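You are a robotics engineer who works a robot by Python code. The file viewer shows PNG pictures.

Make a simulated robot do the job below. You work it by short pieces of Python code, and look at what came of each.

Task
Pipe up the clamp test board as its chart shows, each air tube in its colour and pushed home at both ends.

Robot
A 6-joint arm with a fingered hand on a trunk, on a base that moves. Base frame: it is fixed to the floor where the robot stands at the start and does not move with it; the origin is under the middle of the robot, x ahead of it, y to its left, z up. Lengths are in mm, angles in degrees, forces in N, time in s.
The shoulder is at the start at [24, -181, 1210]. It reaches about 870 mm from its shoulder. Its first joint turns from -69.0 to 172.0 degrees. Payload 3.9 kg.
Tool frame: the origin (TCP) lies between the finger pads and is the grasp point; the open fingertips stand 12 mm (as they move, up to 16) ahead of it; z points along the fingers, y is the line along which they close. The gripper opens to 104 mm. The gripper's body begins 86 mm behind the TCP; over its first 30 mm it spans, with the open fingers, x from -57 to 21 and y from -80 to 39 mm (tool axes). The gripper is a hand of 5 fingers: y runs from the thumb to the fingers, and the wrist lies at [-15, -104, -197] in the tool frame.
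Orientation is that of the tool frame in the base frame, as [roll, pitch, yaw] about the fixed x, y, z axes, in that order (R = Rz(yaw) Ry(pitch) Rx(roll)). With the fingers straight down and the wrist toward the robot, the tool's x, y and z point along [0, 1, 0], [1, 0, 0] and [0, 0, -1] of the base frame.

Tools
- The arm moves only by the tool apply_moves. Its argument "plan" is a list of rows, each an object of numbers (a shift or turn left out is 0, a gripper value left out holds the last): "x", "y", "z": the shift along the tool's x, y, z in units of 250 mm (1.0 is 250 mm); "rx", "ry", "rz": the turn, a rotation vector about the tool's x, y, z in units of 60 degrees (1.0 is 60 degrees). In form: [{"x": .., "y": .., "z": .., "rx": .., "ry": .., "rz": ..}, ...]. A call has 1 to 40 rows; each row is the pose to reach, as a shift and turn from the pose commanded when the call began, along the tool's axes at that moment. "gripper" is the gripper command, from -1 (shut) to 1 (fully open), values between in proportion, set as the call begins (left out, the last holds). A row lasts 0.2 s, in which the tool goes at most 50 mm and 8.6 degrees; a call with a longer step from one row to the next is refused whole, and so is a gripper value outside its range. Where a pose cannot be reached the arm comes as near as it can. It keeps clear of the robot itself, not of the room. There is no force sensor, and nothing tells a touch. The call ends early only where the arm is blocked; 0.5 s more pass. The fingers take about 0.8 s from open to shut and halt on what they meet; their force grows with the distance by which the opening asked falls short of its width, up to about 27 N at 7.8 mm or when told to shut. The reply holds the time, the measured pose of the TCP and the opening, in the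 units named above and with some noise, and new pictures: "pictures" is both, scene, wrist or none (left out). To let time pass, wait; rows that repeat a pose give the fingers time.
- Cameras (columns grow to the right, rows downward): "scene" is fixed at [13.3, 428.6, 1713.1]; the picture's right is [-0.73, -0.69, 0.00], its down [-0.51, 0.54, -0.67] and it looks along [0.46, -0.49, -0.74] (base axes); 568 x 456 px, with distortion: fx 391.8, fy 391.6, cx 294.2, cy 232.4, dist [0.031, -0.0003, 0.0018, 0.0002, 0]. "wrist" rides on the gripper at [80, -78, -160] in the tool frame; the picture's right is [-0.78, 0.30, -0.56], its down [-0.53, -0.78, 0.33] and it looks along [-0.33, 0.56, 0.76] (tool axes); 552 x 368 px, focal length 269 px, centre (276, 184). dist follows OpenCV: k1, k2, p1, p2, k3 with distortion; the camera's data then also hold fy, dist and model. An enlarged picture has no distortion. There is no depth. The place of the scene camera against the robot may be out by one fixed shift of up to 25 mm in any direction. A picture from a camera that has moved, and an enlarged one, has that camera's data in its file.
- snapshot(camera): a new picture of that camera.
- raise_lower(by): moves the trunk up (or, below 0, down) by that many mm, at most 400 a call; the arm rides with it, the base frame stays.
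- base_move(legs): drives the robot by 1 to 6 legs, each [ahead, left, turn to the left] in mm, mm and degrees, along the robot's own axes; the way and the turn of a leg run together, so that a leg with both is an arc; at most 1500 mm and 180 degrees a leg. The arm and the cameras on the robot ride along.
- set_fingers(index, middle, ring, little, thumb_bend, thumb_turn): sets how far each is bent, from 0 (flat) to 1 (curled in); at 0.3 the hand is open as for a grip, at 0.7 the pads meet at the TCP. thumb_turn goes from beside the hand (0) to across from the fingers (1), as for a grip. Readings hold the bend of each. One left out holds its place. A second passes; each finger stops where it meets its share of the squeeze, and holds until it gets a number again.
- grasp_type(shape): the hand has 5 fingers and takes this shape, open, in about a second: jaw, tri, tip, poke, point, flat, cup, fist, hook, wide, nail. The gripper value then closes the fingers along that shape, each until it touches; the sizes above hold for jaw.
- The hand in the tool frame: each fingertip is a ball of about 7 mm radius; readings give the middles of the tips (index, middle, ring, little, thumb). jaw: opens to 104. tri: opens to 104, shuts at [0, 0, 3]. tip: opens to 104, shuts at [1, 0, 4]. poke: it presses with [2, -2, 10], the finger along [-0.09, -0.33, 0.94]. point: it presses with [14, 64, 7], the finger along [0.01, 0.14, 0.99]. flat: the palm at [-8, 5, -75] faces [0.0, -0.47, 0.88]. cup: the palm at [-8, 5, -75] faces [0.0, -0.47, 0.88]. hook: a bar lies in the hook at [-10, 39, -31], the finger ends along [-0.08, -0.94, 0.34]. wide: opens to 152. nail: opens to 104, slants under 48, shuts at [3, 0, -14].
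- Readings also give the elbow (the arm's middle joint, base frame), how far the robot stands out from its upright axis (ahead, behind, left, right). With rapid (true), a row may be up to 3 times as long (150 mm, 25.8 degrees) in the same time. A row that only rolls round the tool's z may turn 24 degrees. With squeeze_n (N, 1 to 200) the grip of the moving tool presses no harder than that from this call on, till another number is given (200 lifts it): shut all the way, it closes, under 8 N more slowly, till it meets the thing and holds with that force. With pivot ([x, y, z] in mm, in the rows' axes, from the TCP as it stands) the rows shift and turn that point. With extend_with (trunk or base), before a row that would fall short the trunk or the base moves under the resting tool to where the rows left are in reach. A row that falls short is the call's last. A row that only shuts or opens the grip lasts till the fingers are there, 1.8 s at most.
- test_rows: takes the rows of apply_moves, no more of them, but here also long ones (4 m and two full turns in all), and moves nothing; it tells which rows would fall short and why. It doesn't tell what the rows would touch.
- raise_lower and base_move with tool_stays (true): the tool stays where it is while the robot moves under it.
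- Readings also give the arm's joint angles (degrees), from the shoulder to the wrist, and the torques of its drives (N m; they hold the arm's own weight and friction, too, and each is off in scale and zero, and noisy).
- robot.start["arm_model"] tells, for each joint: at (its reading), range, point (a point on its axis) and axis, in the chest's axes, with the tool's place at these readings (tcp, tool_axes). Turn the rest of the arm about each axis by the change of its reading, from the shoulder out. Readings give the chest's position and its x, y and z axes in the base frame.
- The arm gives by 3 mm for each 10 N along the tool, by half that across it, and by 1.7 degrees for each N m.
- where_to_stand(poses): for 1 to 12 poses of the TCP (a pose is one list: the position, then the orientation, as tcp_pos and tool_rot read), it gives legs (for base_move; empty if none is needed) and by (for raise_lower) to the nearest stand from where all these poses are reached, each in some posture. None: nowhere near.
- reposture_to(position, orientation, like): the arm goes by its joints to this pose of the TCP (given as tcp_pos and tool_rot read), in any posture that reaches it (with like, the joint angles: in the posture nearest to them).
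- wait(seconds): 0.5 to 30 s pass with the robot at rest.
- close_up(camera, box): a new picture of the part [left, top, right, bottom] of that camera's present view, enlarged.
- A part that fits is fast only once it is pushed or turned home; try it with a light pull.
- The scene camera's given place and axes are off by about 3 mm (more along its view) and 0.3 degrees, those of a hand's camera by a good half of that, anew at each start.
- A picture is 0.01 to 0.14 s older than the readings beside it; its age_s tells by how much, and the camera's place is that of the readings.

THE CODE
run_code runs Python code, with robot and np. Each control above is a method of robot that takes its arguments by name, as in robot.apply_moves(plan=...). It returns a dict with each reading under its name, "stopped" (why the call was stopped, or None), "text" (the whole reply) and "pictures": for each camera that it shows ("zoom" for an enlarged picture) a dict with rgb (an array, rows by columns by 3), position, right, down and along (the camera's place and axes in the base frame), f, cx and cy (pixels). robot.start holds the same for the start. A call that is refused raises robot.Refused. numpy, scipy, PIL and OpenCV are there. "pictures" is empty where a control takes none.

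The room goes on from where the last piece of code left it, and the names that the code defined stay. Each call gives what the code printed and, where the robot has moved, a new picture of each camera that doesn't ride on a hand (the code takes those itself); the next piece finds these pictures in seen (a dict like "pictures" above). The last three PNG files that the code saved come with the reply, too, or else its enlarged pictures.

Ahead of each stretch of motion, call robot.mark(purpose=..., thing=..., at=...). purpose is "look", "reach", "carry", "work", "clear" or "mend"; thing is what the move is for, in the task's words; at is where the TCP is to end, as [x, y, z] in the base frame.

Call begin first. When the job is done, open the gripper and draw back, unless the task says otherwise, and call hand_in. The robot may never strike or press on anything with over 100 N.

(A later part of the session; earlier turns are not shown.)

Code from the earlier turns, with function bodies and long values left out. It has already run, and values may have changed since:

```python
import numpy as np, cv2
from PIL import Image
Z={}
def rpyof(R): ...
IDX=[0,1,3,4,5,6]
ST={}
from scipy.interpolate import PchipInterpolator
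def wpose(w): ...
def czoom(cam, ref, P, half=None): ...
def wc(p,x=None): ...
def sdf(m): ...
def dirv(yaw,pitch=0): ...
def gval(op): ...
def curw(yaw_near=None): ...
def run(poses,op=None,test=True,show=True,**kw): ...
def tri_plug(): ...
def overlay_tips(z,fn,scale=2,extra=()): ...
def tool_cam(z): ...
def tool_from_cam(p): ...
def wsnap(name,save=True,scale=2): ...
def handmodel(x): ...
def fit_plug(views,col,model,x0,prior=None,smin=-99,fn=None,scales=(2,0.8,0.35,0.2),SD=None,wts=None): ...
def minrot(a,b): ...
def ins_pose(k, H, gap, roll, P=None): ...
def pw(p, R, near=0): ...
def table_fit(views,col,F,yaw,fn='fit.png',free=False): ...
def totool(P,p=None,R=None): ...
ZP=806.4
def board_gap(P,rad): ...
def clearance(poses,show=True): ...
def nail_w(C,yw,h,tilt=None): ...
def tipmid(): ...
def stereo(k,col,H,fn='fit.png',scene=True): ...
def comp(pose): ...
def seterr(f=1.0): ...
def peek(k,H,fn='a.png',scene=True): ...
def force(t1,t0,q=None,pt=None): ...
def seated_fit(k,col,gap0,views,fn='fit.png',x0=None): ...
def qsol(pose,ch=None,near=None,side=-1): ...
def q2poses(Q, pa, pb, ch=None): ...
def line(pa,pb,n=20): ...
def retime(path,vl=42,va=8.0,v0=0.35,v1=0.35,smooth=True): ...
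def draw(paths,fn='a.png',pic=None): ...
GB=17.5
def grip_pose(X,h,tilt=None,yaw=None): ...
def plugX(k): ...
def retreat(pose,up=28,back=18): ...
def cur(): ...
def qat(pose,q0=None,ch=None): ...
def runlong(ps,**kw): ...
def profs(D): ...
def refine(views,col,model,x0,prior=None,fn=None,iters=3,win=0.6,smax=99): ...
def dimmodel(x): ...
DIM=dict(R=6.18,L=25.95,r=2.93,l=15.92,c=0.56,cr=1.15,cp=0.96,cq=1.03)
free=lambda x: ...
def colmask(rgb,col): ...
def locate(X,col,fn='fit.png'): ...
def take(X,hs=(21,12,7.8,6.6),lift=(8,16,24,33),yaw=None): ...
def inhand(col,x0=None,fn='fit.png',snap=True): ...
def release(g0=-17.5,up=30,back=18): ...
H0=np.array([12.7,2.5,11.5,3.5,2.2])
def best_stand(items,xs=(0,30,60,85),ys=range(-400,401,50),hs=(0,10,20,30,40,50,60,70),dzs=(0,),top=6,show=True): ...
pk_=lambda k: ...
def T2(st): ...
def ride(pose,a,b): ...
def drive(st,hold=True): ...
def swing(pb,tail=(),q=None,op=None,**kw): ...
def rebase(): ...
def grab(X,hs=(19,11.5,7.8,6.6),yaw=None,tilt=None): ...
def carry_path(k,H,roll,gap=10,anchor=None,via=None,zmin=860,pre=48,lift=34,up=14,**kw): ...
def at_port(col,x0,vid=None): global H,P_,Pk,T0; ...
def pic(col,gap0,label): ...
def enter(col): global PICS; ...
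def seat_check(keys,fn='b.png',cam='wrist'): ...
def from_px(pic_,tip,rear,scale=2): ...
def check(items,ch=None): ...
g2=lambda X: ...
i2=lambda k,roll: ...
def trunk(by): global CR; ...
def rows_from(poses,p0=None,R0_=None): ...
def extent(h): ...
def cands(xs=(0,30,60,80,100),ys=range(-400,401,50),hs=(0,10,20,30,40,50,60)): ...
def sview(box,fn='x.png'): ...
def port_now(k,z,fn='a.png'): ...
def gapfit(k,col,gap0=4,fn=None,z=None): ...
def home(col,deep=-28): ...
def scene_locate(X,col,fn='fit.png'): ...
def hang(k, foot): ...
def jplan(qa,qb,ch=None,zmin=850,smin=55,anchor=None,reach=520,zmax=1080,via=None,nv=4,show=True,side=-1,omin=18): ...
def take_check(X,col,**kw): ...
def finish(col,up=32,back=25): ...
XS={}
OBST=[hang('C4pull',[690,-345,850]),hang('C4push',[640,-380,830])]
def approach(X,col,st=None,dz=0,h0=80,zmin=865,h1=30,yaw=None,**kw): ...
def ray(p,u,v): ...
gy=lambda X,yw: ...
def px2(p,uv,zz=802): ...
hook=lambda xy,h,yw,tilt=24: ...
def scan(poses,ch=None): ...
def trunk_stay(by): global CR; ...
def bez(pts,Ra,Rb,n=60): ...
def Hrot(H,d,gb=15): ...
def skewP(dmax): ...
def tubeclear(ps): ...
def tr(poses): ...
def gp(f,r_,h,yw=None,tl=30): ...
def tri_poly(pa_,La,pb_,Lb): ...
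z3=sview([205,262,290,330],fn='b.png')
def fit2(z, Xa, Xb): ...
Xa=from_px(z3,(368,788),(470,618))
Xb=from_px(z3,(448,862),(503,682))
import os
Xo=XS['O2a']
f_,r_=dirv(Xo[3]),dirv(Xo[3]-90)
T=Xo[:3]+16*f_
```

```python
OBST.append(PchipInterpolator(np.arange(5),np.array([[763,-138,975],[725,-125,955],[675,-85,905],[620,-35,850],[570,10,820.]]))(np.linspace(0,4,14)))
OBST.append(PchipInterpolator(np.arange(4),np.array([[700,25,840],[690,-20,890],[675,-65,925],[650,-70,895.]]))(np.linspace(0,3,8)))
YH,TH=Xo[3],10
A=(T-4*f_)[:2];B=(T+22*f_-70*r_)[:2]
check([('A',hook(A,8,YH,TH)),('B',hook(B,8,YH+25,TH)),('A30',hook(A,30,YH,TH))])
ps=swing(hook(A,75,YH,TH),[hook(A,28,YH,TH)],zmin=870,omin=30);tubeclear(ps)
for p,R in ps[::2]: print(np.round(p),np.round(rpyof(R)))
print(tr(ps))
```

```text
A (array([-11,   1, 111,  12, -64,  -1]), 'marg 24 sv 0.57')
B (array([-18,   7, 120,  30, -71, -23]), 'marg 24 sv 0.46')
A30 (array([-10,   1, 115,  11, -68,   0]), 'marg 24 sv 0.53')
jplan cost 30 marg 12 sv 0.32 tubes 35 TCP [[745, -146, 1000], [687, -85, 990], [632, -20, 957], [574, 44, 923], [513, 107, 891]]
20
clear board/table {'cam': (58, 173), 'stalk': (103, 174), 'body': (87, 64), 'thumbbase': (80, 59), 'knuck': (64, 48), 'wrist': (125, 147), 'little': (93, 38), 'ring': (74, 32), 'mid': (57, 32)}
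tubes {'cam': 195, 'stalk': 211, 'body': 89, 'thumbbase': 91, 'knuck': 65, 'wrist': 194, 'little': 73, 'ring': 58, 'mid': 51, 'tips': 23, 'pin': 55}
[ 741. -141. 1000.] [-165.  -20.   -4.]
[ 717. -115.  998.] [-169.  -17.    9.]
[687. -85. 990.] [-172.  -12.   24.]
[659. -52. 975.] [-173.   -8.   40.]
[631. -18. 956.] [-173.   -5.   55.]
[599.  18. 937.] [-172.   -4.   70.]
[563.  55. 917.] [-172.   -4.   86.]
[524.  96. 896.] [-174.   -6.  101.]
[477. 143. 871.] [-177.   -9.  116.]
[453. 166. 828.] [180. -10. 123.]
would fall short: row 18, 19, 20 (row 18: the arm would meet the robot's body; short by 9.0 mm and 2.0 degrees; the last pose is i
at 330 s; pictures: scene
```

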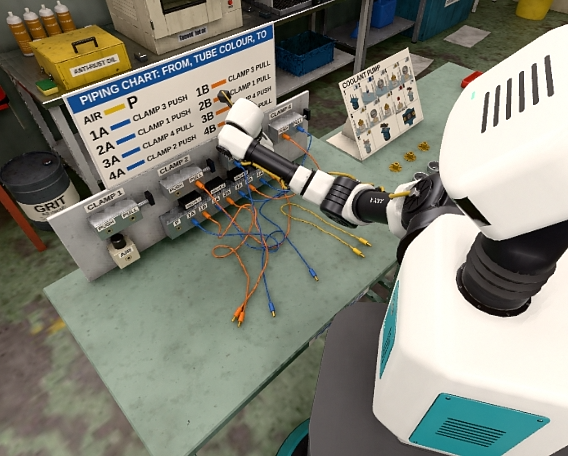

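```python
def test_end(poses):
    q=qsol(poses[0]);
    if q is None: return 'no ik'
    path=q2poses(np.linspace(qat(cur()),q,60),cur(),poses[0]);ps=[path[i] for i in range(3,60,4)]+list(poses)
    return [np.round(qsol(p)[IDX]).astype(int).tolist() if qsol(p) is not None else None for p in poses],tr(ps)[:70]
for yw in (135,145,155,165):
    for tl in (10,16):
        print(yw,tl,test_end([hook(A,30,yw,tl),hook(A,8,yw,tl),hook(B,8,yw+15,tl),hook(B,25,yw+15,tl)]))
for yw in (109,116,122): print('pick',yw,test_end([grip_pose(XS['O1a'],h,yaw=yw) for h in (30,7,45)]))
```

```text
135 10 ([[-9, 6, 115, 23, -71, -10], [-9, 6, 111, 23, -67, -11], [-18, 7, 120, 32, -71, -25], [-18, 8, 123, 31, -74, -23]], 'every row is in reach')
135 16 ([[-8, 11, 113, 32, -70, -6], [-8, 10, 110, 32, -67, -9], [-17, 12, 118, 40, -72, -21], [-17, 13, 121, 40, -73, -19]], 'every row is in reach')
145 10 ([[-7, 10, 113, 31, -74, -18], [-7, 9, 109, 31, -71, -20], [-15, 10, 118, 39, -76, -32], [-15, 11, 121, 39, -78, -30]], 'every row is in reach')
145 16 ([[-6, 14, 111, 40, -73, -15], [-6, 13, 107, 40, -71, -18], [-14, 14, 116, 46, -77, -29], [-14, 15, 119, 46, -79, -27]], 'every row is in reach')
155 10 ([[-4, 13, 111, 39, -78, -26], [-4, 12, 107, 39, -75, -29], [-12, 12, 116, 44, -81, -40], [-12, 13, 119, 45, -83, -38]], 'every row is in reach')
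155 16 ([[-2, 16, 108, 47, -78, -24], [-2, 15, 104, 46, -76, -27], [-10, 15, 113, 50, -83, -37], [-10, 16, 116, 51, -85, -35]], 'every row is in reach')
165 10 ([[-1, 14, 108, 45, -82, -35], [-1, 13, 104, 45, -80, -38], [-9, 13, 113, 48, -87, -48], [-9, 14, 116, 49, -89, -46]], 'every row is in reach')
165 16 ([[1, 17, 105, 51, -84, -33], [1, 15, 101, 51, -82, -36], [-6, 14, 109, 53, -90, -45], [-6, 15, 113, 54, -92, -43]], 'every row is in reach')
pick 109 ([[-14, 18, 112, 32, -52, 23], [-13, 17, 107, 33, -49, 20], [-14, 19, 114, 32, -54, 26]], 'every row is in reach')
pick 116 ([[-12, 21, 110, 41, -54, 16], [-11, 20, 106, 42, -52, 12], [-12, 23, 113, 41, -55, 18]], 'every row is in reach')
pick 122 ([[-10, 24, 109, 48, -56, 9], [-10, 22, 104, 48, -54, 5], [-10, 25, 111, 48, -57, 12]], 'every row is in reach')
at 330 s; pictures: scene
```

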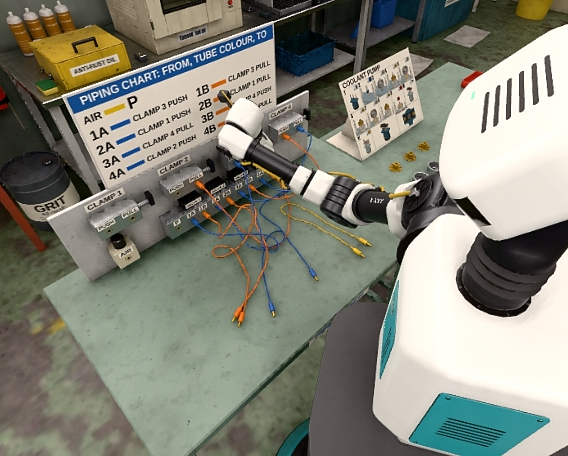

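```python
YH,TH=135,12
A=(T-5.5*f_)[:2]
ps=swing(hook(A,75,YH,TH),[hook(A,26,YH,TH)],zmin=870,omin=30);tubeclear(ps)
robot.mark(purpose='reach',thing='pin of the orange plug from 2B, which lies against the plug from 1B',at=hook(A,7,YH,TH)[0].tolist())
runlong(ps,op=14)
w=wsnap('w');print(ST['p']-ST['cp']);rebase()
z=wc(czoom('wrist',wc(w),Xo[:3]));m2=lambda x:(np.r_[x[:2],ZP],dirv(x[2]),DIM)
x,rms=refine([z],'O',m2,np.r_[Xo[:2],Xo[3]],fn='fit.png',iters=7,win=1.5);print(x,Xo,refine.n)
```

```text
jplan cost 30 marg 12 sv 0.32 tubes 35 TCP [[745, -146, 1000], [687, -85, 990], [632, -20, 957], [574, 43, 923], [514, 106, 891]]
22
clear board/table {'cam': (58, 173), 'stalk': (102, 173), 'body': (87, 60), 'thumbbase': (80, 57), 'knuck': (64, 45), 'wrist': (125, 143), 'little': (93, 35), 'ring': (73, 29), 'mid': (57, 30)}
tubes {'cam': 195, 'stalk': 211, 'body': 89, 'thumbbase': 91, 'knuck': 60, 'wrist': 181, 'little': 71, 'ring': 54, 'mid': 48, 'tips': 23, 'pin': 55}
t 335.1 stop None tcp [452.3 163.1 814.6] err [-1.3 -2.1  3.3] [0.  0.3 0. ] open 13.3 [3.1, 14.4, -12.3] [3.5, -15.1, -14.5] q [ -9   8 115  26 -71  -8]
[-1.8 -1.3  2.3]
[457.6 156.1 122.6] [459.5 155.1 806.4 123.1   0. ] [61]
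at 335 s; pictures: scene, w.png, fit.png
```

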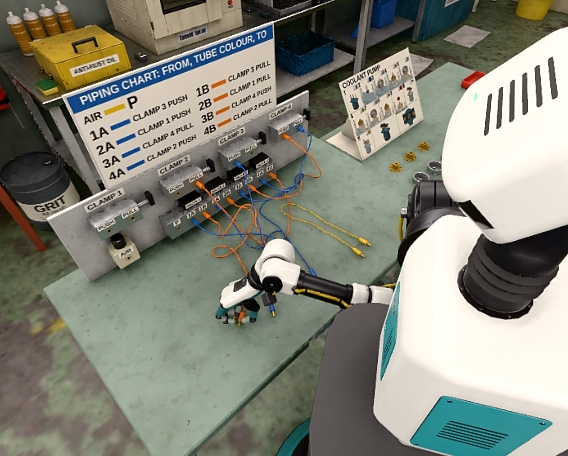

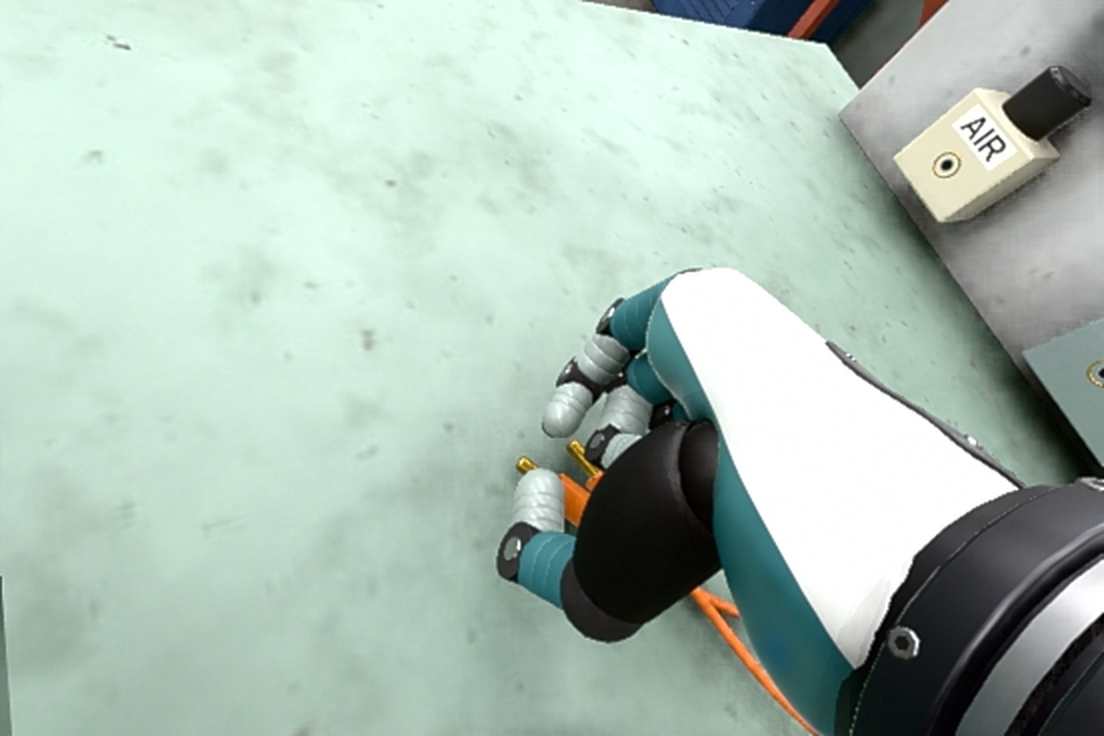

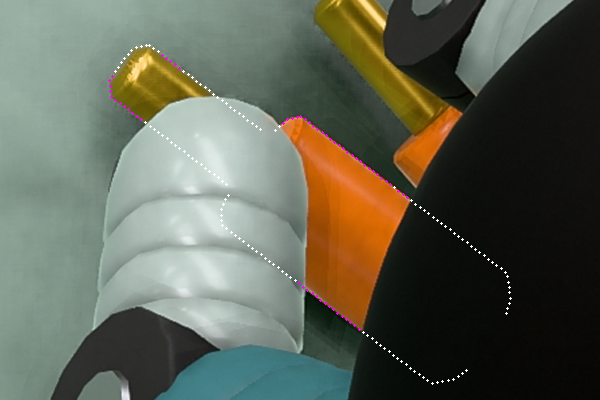

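```python
A=(T-5.5*f_)[:2]+[-1.7,0.9]
run([hook(A,h,YH,TH) for h in (17,10.5,7.6)])
run([hook(A,7.6,YH,TH)]*3,op=0,squeeze_n=5)
wsnap('wh',save=False);z=czoom('wrist',wc(Z['wh']),np.r_[A,ZP]);Image.fromarray(z['rgb']).save('a.png')
```

```text
t 336.1 stop None tcp [452.2 165.2 794.4] err [ 0.3 -0.9  1.5] [-0.1 -0.5  0.2] open 13.4 [3.1, 14.4, -12.3] [3.0, -13.8, -14.6] q [ -9   7 111  25 -67 -11]
t 337.3 stop None tcp [449.7 166.2 791.5] err [-2.2  0.1 -1.4] [-0.1 -0.3  0.2] open 4.5 [4.2, 7.9, -13.9] [2.4, -11.5, -16.5] q [ -9   6 111  25 -67 -11]
at 338 s; pictures: scene, a.png
```

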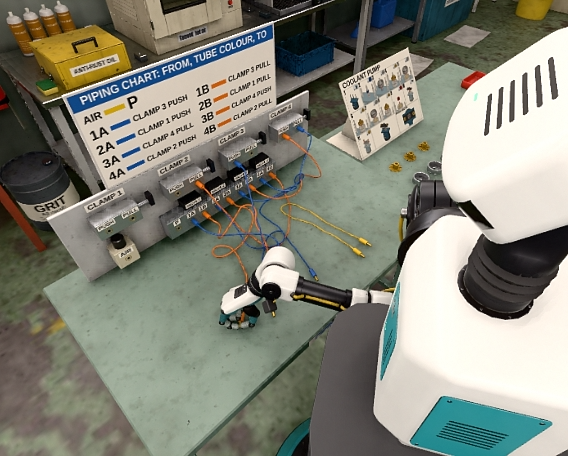

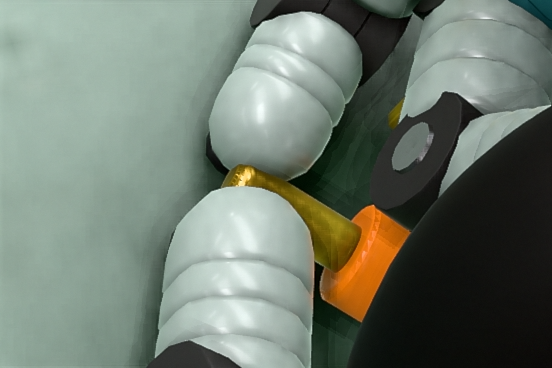

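```python
B=A+(26*f_-68*r_)[:2]
robot.mark(purpose='work',thing='draw the orange plug from 2B away from the plug from 1B',at=hook(B,8,YH+20,TH)[0].tolist())
ps=[hook(A+(B-A)*t,h,YH+20*t,TH) for t,h in ((.03,9),(.12,10),(.28,10),(.47,10),(.66,10),(.83,10),(.95,9.5),(1,9))]
run(ps);wsnap('w');zs=sview([195,265,305,353])
```

```text
t 339.7 stop None tcp [379.  150.8 795. ] err [-1.3  0.2  0.7] [ 0.1 -0.2 -0.1] open 1.6 [3.8, 5.2, -13.8] [1.4, -11.1, -15.1] q [-16  10 119  37 -74 -27]
x (453, 568, 3) 2026.2 511.9 -168.3
at 340 s; pictures: scene, w.png, x.png
```

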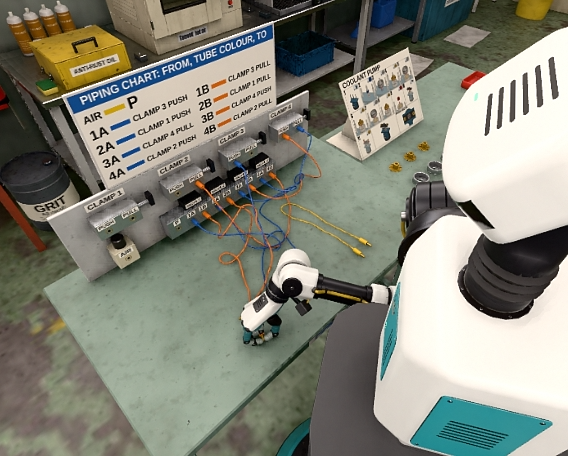

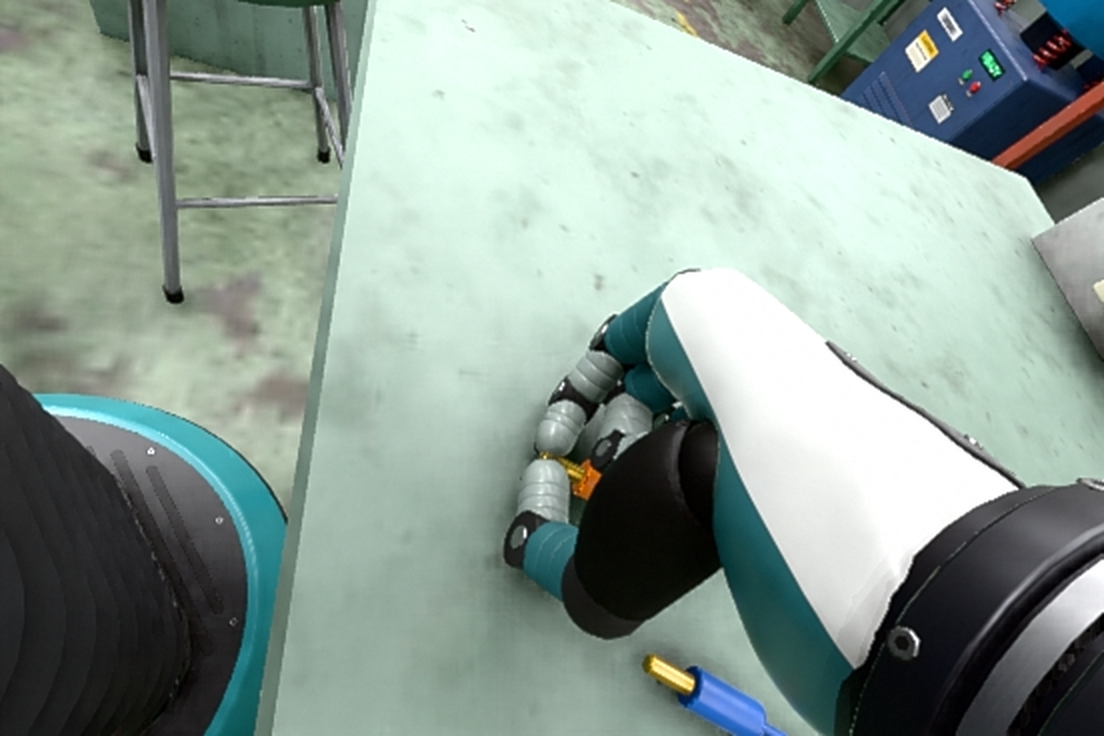

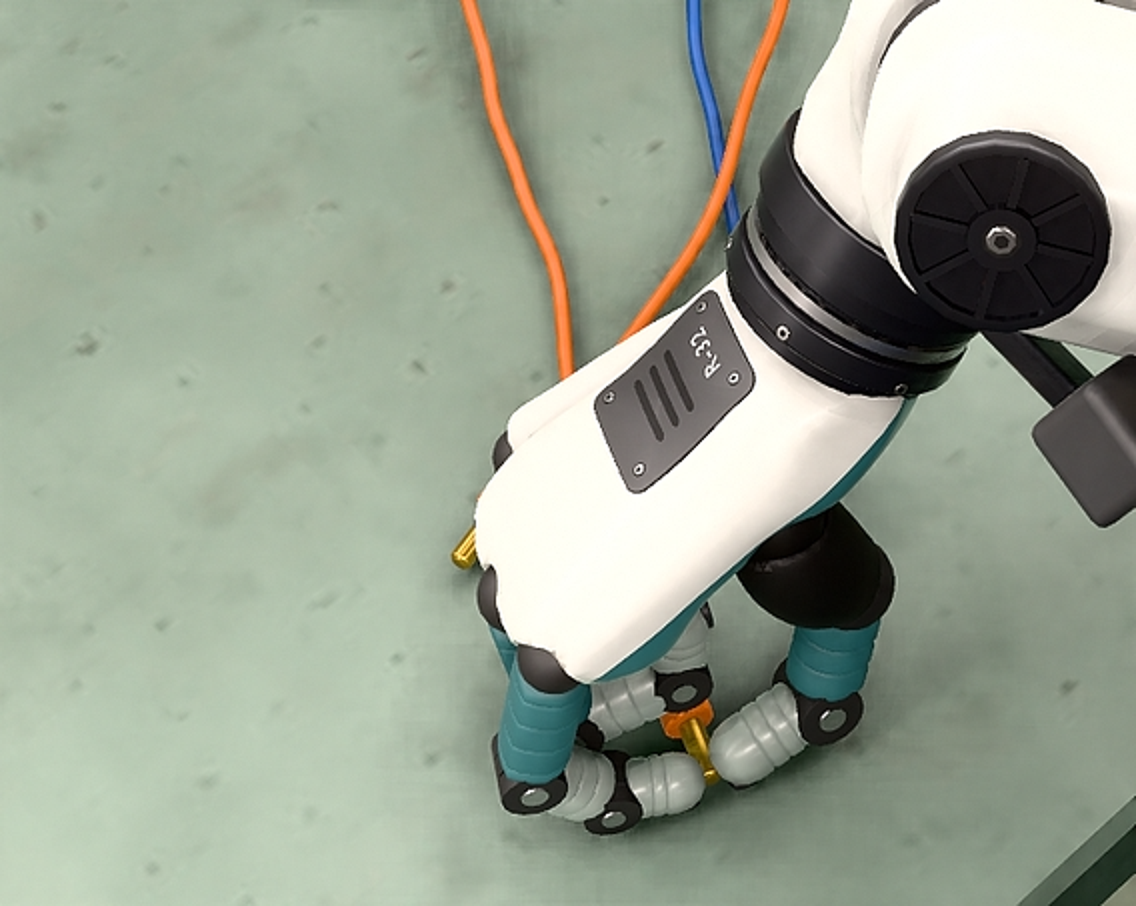

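```python
X=XS['O1a'].copy();X[:2]+=[-1.7,0.9]
robot.mark(purpose='reach',thing='orange air tube plug from 1B for clamp 3 pull',at=grip_pose(X,7)[0].tolist())
pa=hook(B,12,YH+20,TH);pb=grip_pose(X,30)
ps=[hook(B,9,YH+20,TH),pa]+retime(bez([pa[0],pa[0]+[8,-2,34],pb[0]+[-25,3,18],pb[0]],pa[1],pb[1]),v0=.4,v1=.3);clearance(ps)
run(ps,op=23)
X=locate(X,'O');Image.fromarray(Z['wh']['rgb']).resize((1104,736),Image.LANCZOS).save('w.png');print('err',ST['p']-ST['cp']);rebase()
```

```text
clear board/table {'cam': (371, 156), 'stalk': (370, 156), 'body': (267, 43), 'thumbbase': (322, 40), 'knuck': (240, 28), 'wrist': (316, 121), 'little': (274, 18), 'ring': (268, 12), 'mid': (264, 13)}
t 343.1 stop None tcp [481.6 142.5 815.2] err [-1.2 -0.3 -1.1] [-0.2 -0.1  0. ] open 23.8 [2.4, 19.1, -14.2] [1.4, -19.7, -14.8] q [-14  17 112  31 -53  24]
plug [466.1 136.6 806.5 102.9  -1.1] g 0.41 rms 0.039 [60] moved [-12.  -17.3   0.1  -6.   -1.1]
err [-1.7  0.  -1. ]
at 343 s; pictures: scene, fit.png, w.png
```

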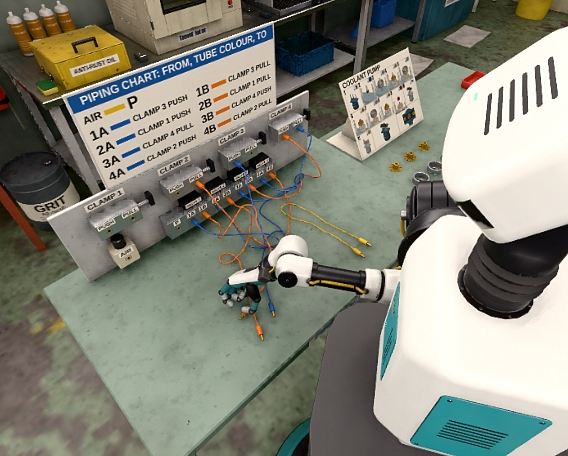

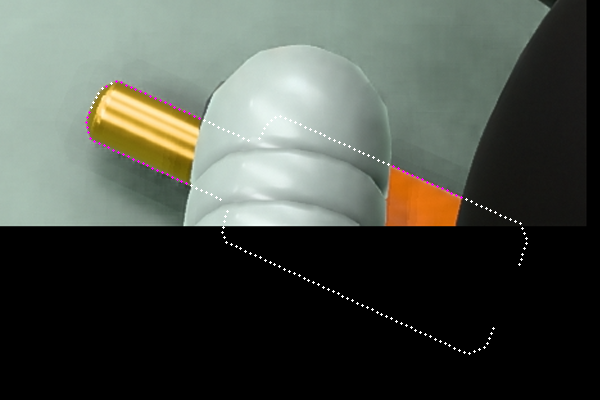

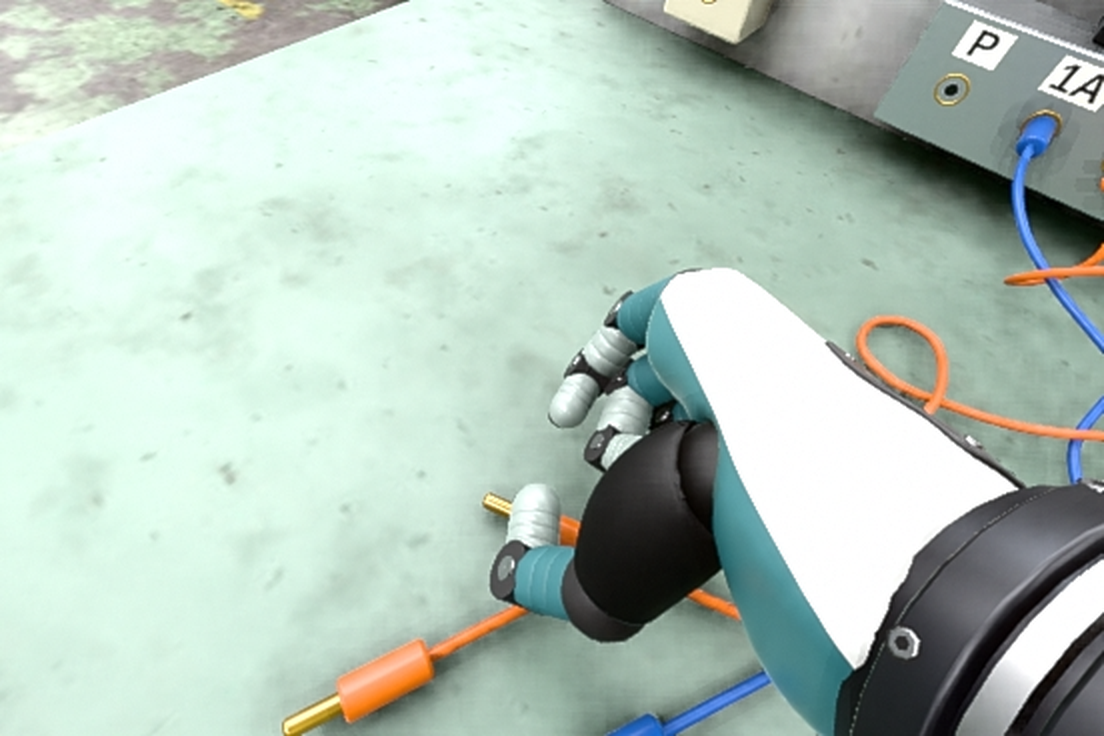

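```python
w=wc(Z['wh']);X=locate(X,'O');G=X[:3]-GB*dirv(X[3])
for nm,L in (('O2',[(435,655),(480,630),(520,610)]),('O1',[(695,595),(735,612)]),('B2',[(668,728),(765,680)])):
    for uv in L:
        P=px2(w,uv,802.5);print(nm,np.round(P[:2]),'fwd %.0f left %.0f'%((P-G)@dirv(X[3]),(P-G)@dirv(X[3]+90)))
zs=sview([205,262,295,345])
```

```text
plug [466.6 137.  804.8 103.4  -0.1] g 0.34 rms 0.037 [62] moved [ 0.5  0.4 -1.7  0.4  1. ]
O2 [415. 132.] fwd 25 left 51
O2 [429. 126.] fwd 15 left 39
O2 [442. 119.] fwd 6 left 28
O1 [482.  74.] fwd -48 left -1
O1 [486.  60.] fwd -62 left -1
B2 [443.  62.] fwd -50 left 40
B2 [473.  43.] fwd -76 left 15
x (453, 568, 3) 2146.0 525.4 -161.7
at 343 s; pictures: fit.png, x.png
```

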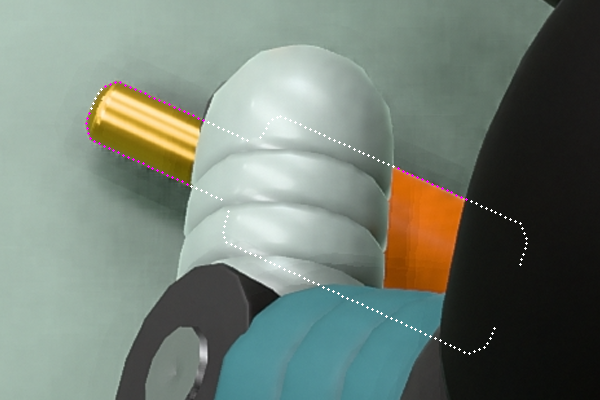

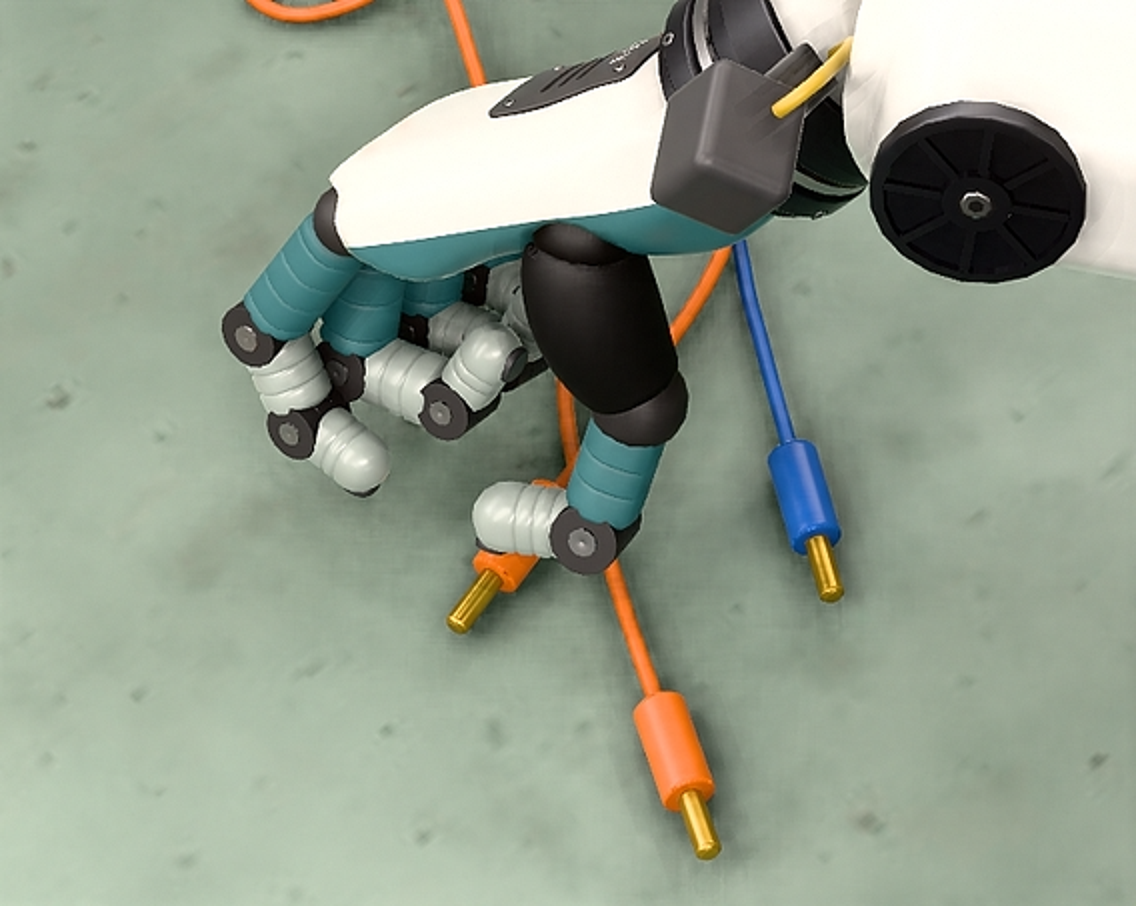

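```python
def gp(f,r_,h,yw=None,tl=28): return wpose(nail_w(G+f*dirv(X[3])+r_*dirv(X[3]-90),X[3] if yw is None else yw,h,tl))
pb=gp(9,0,22);run(retime(line(cur(),pb),vl=20,v0=.5,v1=.4))
X=locate(X,'O');G=X[:3]-GB*dirv(X[3]);Image.fromarray(Z['wh']['rgb']).resize((1104,736),Image.LANCZOS).save('w.png');print('err',ST['p']-ST['cp']);rebase()
```

```text
t 344.7 stop None tcp [468.  133.4 807.6] err [-0.2 -0.4 -0.5] [ 0.1 -0.3  0.1] open 23.8 [2.4, 19.1, -14.2] [1.4, -19.7, -14.8] q [-17  13 114  22 -51  28]
plug [466.9 137.7 806.9 102.7  -1.2] g 0.73 rms 0.033 [147] moved [ 0.2  0.8  2.  -0.6 -1.1]
err [ 1.   1.1 -0.5]
at 345 s; pictures: scene, fit.png, w.png
```

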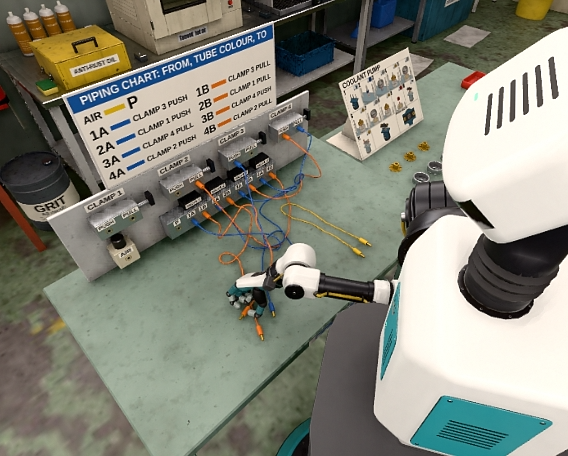

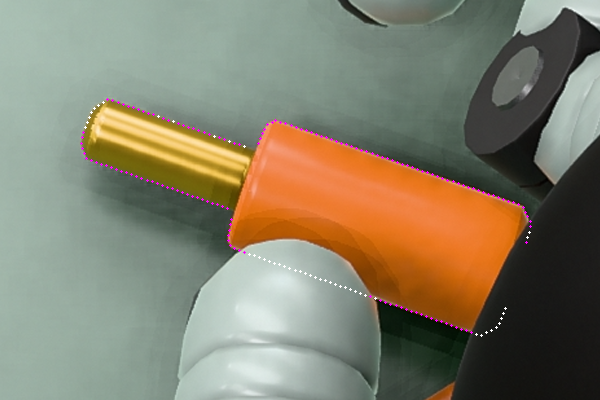

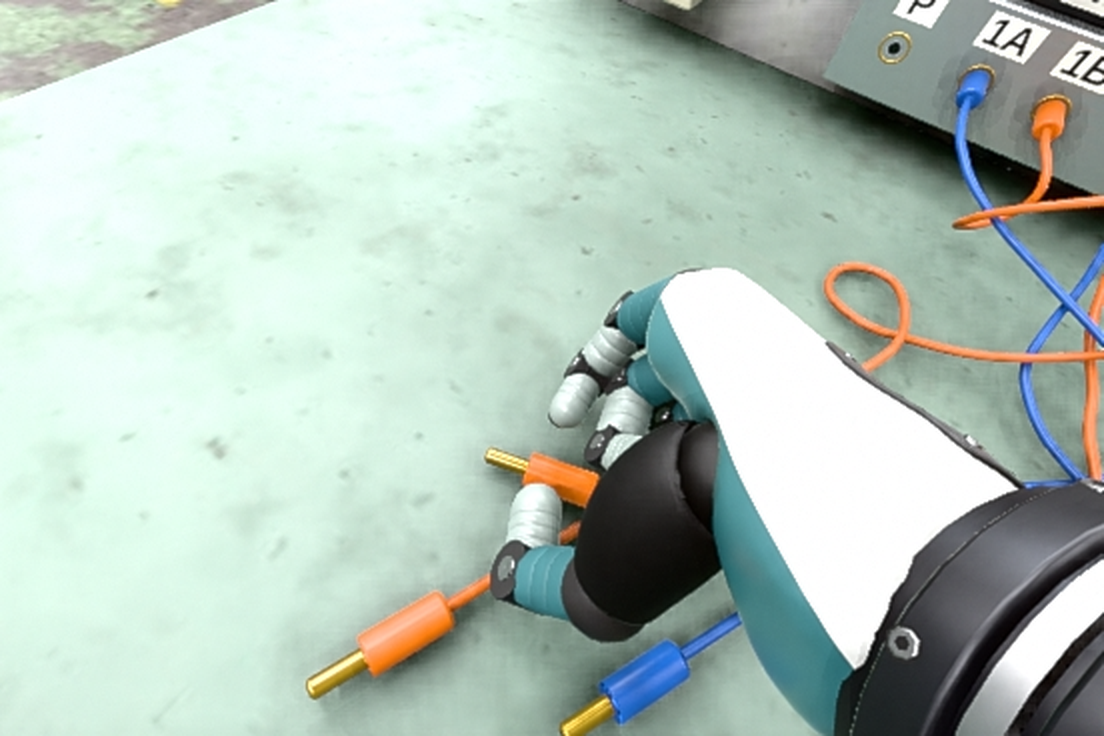

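```python
run([gp(8,1.5,14),gp(8,1.5,8.6),gp(5,1.5,7.7),gp(1.5,1.2,7.0)])
run([gp(1.0,1.0,6.8)]*4,op=0,squeeze_n=5)
Hh=inhand('O',H0);Image.fromarray(Z['wh']['rgb']).resize((1104,736),Image.LANCZOS).save('w.png')
```

```text
t 345.8 stop None tcp [470.2 127.7 794.4] err [-1.   0.2  1.3] [-0.1 -0.   0.1] open 23.7 [2.4, 19.1, -14.2] [2.6, -20.3, -15.0] q [-17  14 111  22 -49  28]
t 348.2 stop None tcp [470.7 127.3 794.4] err [-0.4  0.4  1.5] [-0.1 -0.1  0.1] open 5.8 [3.9, 8.6, -12.9] [2.8, -12.6, -14.9] q [-17  14 111  22 -49  28]
in hand [7.2, 3.1, 12.8, 4.5, 1.7] g 0.79 rms 0.045 [152] tip [23.2  4.4 13.3] off tips [-6.2 -0.2 -1.5]
at 348 s; pictures: scene, fit.png, w.png
```

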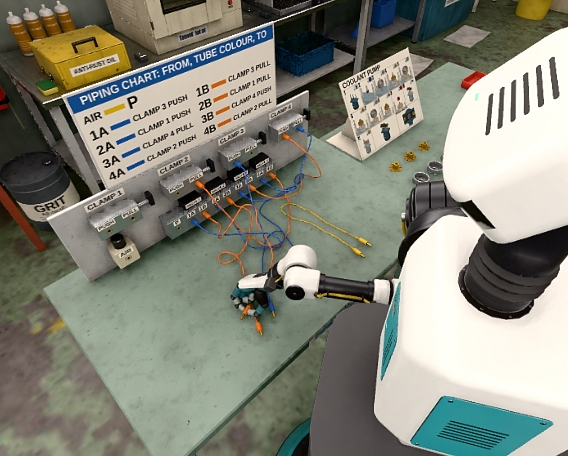

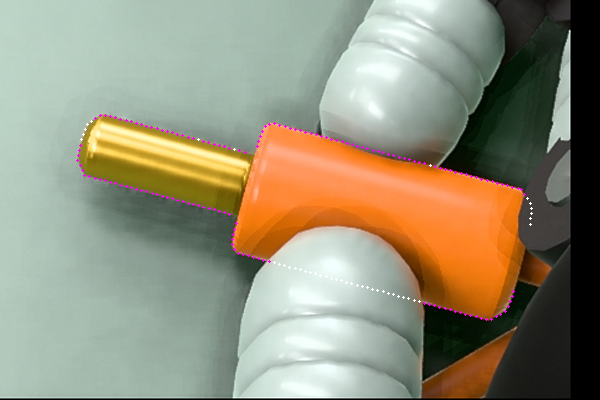

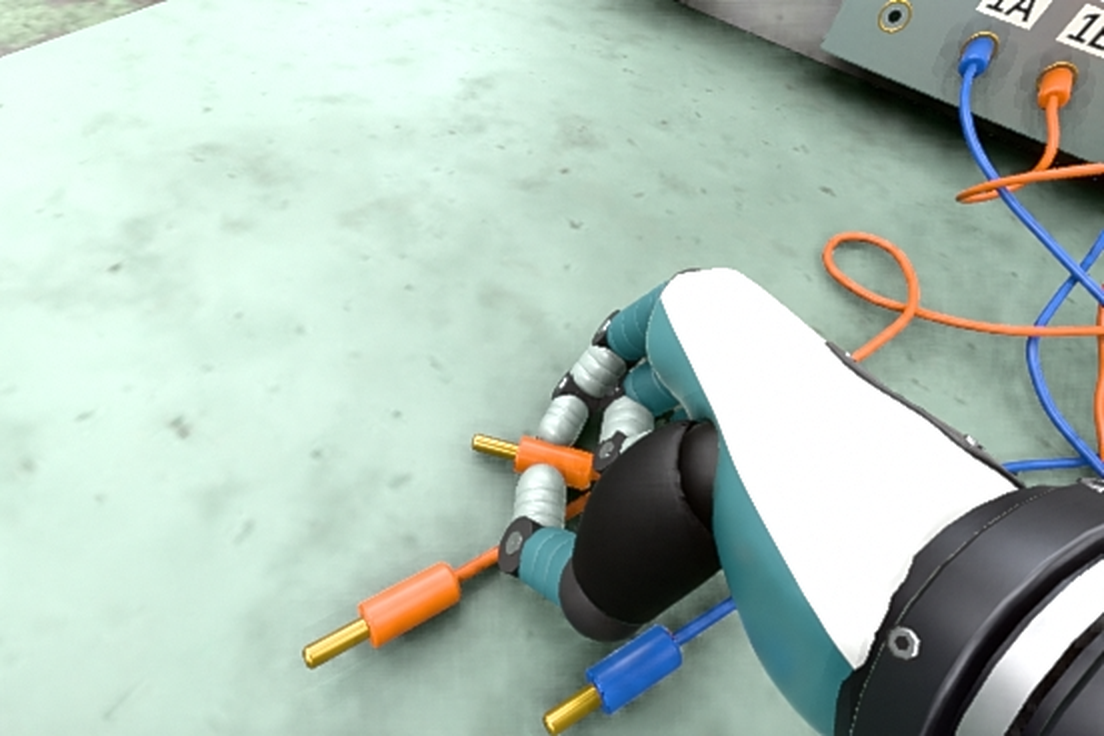

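```python
robot.mark(purpose='mend',thing='grip the orange plug from 1B further back',at=gp(-5,21,7)[0].tolist())
run([gp(1,2,9.5),gp(1,8,11.5),gp(1,16,11),gp(1,20.5,8.5),gp(1,21,7.6)])
run([gp(1,21,7.6),gp(1,21,8),gp(-1,21,10.5),gp(-5,21,10),gp(-5.5,21,7.6),gp(-5.5,21,6.8)],op=20)
Hh=inhand('O',H0);Image.fromarray(Z['wh']['rgb']).resize((1104,736),Image.LANCZOS).save('w.png')
```

```text
t 349.4 stop None tcp [490.4 130.2 796.1] err [-0.3 -1.1  2.4] [-0.1 -0.1  0.1] open 5.6 [3.9, 8.6, -12.9] [2.8, -12.6, -14.9] q [-14  15 109  24 -49  28]
t 351.2 stop None tcp [491.5 124.2 793.9] err [-0.6 -0.8  1. ] [-0.1 -0.1  0.1] open 20.7 [2.6, 18.2, -14.3] [3.3, -18.9, -15.0] q [-14  16 108  24 -49  28]
in hand [10.3, 1.2, 13.2, -1.9, 0.9] g 0.96 rms 0.031 [182] tip [26.3  0.7 13.4] off tips [-2.4  1.4 -1.2]
at 352 s; pictures: scene, fit.png, w.png
```

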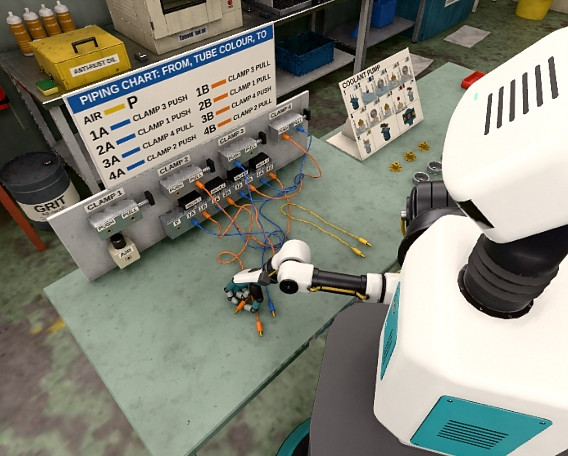

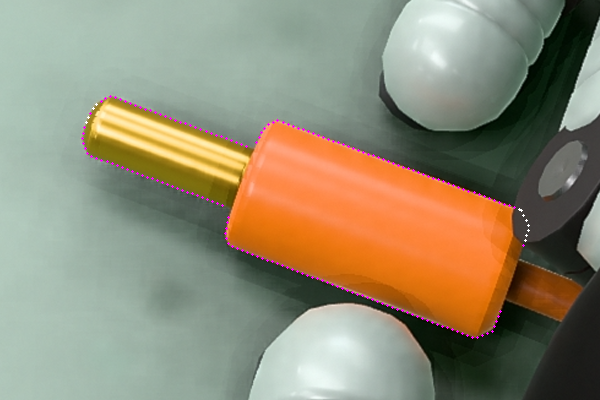

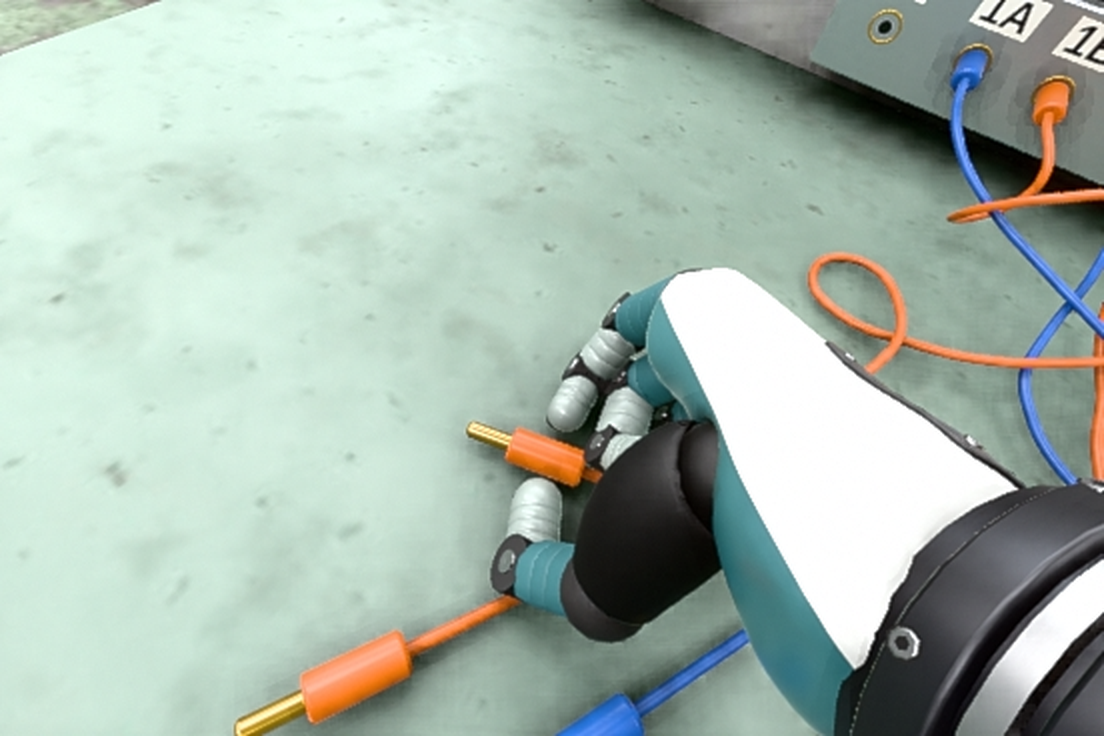

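```python
run([gp(-8,21.5,7.4)]+[gp(-9,21.5,6.8)]*4,op=0,squeeze_n=5)
Hh=inhand('O',H0);Image.fromarray(Z['wh']['rgb']).resize((1104,736),Image.LANCZOS).save('w.png')
zs=sview([200,150,320,300])
```

```text
t 353.1 stop None tcp [493.2 121.3 794.2] err [-0.1 -0.4  1.3] [-0.1 -0.1  0.1] open 7.6 [4.1, 10.3, -14.0] [3.5, -13.1, -14.9] q [-15  16 108  25 -48  28]
in hand [11.5, 2.0, 13.5, 0.8, 1.9] g 0.85 rms 0.042 [158] tip [27.5  2.2 14. ] off tips [-2.1  0.3 -1.5]
x (453, 568, 3) 1184.4 387.0 249.0
at 353 s; pictures: scene, fit.png, w.png, x.png
```

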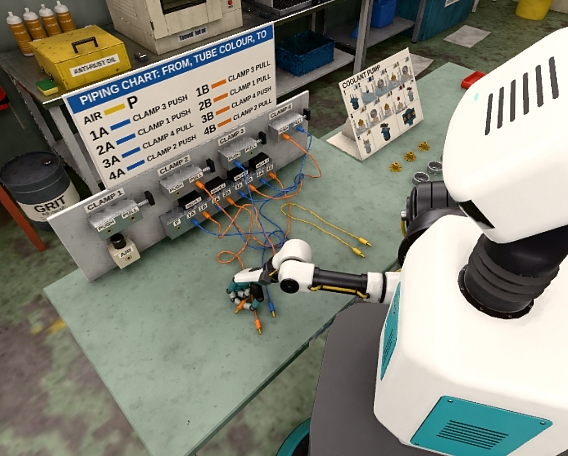

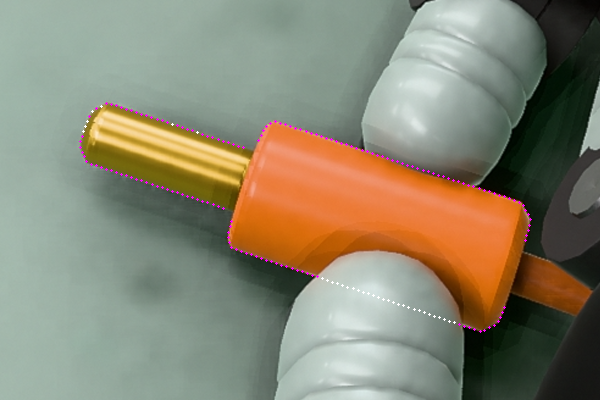

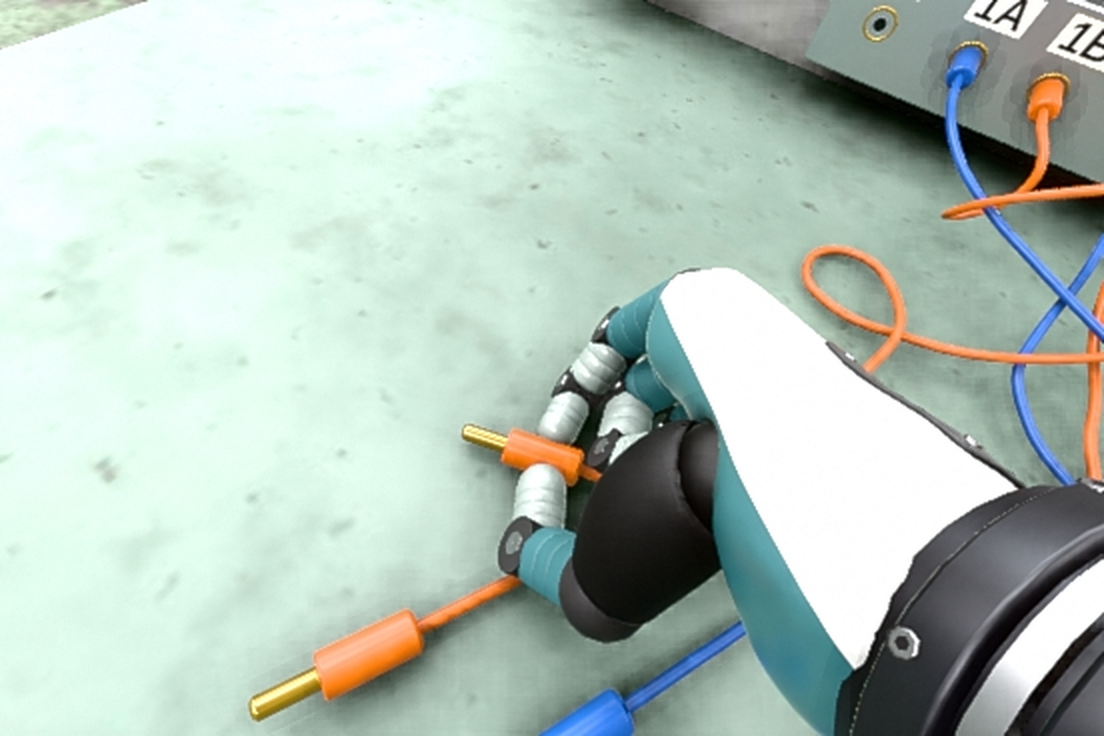

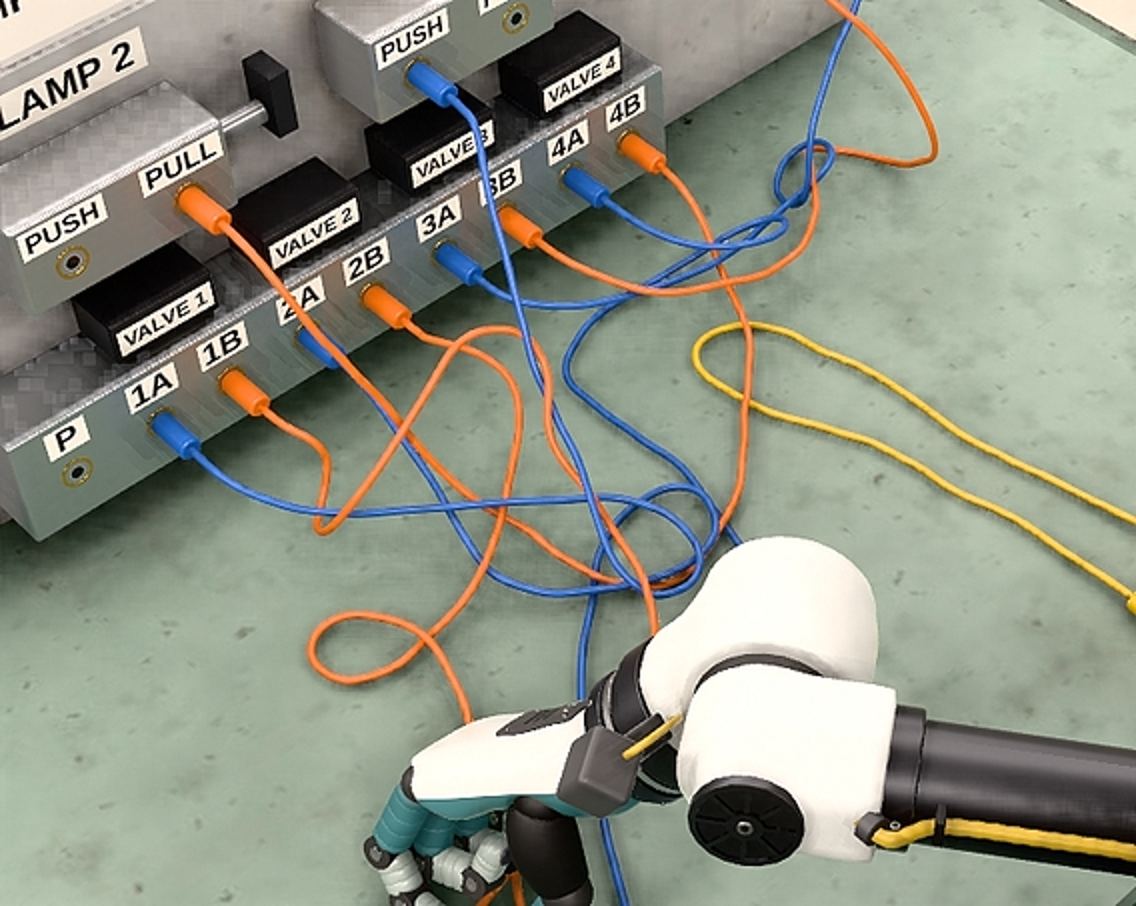

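```python
H1=Hh+[0,0,-1,1,3];K='C3pull';ROLL=15
p0_=cur();first=[(p0_[0]+[0,0,h],p0_[1]) for h in (7,15)];pa=(p0_[0]+[0,-3,34],p0_[1])
pb=ins_pose(K,H1,75,ROLL);pb=(pb[0]+[0,0,5],pb[1]);pc=ins_pose(K,H1,24,ROLL);pd=ins_pose(K,H1,11,ROLL)
qb=qsol(pb);print(qb);Q=jplan(qat(pa),qb,zmin=870,omin=35)
path=line(first[-1],pa)+q2poses(Q,pa,pb)+line(pb,pc)+line(pc,pd)
ps=first+retime(path,vl=38,v0=.25,v1=.15);print(len(ps));clearance(ps);tubeclear(ps[3:]);print(tr(ps))
for p,R in ps[::2]: print(np.round(p),np.round(rpyof(R)))
```

```text
[  4.2  55.9   0.   92.8  25.1 -92.7 135.4]
jplan cost 24 marg 22 sv 0.21 tubes 35 TCP [[493, 119, 827], [539, 61, 884], [575, -2, 915], [608, -67, 937], [644, -133, 954]]
22
clear board/table {'cam': (59, 168), 'stalk': (101, 157), 'body': (63, 35), 'thumbbase': (52, 38), 'knuck': (52, 23), 'wrist': (122, 109), 'little': (87, 8), 'ring': (69, 8), 'mid': (54, 13)}
tubes {'cam': 174, 'stalk': 171, 'body': 72, 'thumbbase': 56, 'knuck': 49, 'wrist': 151, 'little': 58, 'ring': 60, 'mid': 43, 'tips': 41, 'pin': 59}
every row is in reach
[493. 122. 800.] [180. -28. 103.]
[493. 120. 817.] [180. -28. 103.]
[516.  92. 855.] [-174.  -26.   95.]
[549.  45. 894.] [-168.  -21.   79.]
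[575.  -0. 914.] [-166.  -17.   64.]
[598. -49. 931.] [-167.  -14.   49.]
[621. -93. 944.] [-169.  -13.   34.]
[ 643. -132.  954.] [-169.  -16.   18.]
[ 665. -167.  962.] [-167.  -20.    3.]
[ 693. -197.  967.] [-164.  -24.  -11.]
[ 741. -199.  963.] [-164.  -24.  -11.]
at 353 s; pictures: scene
```

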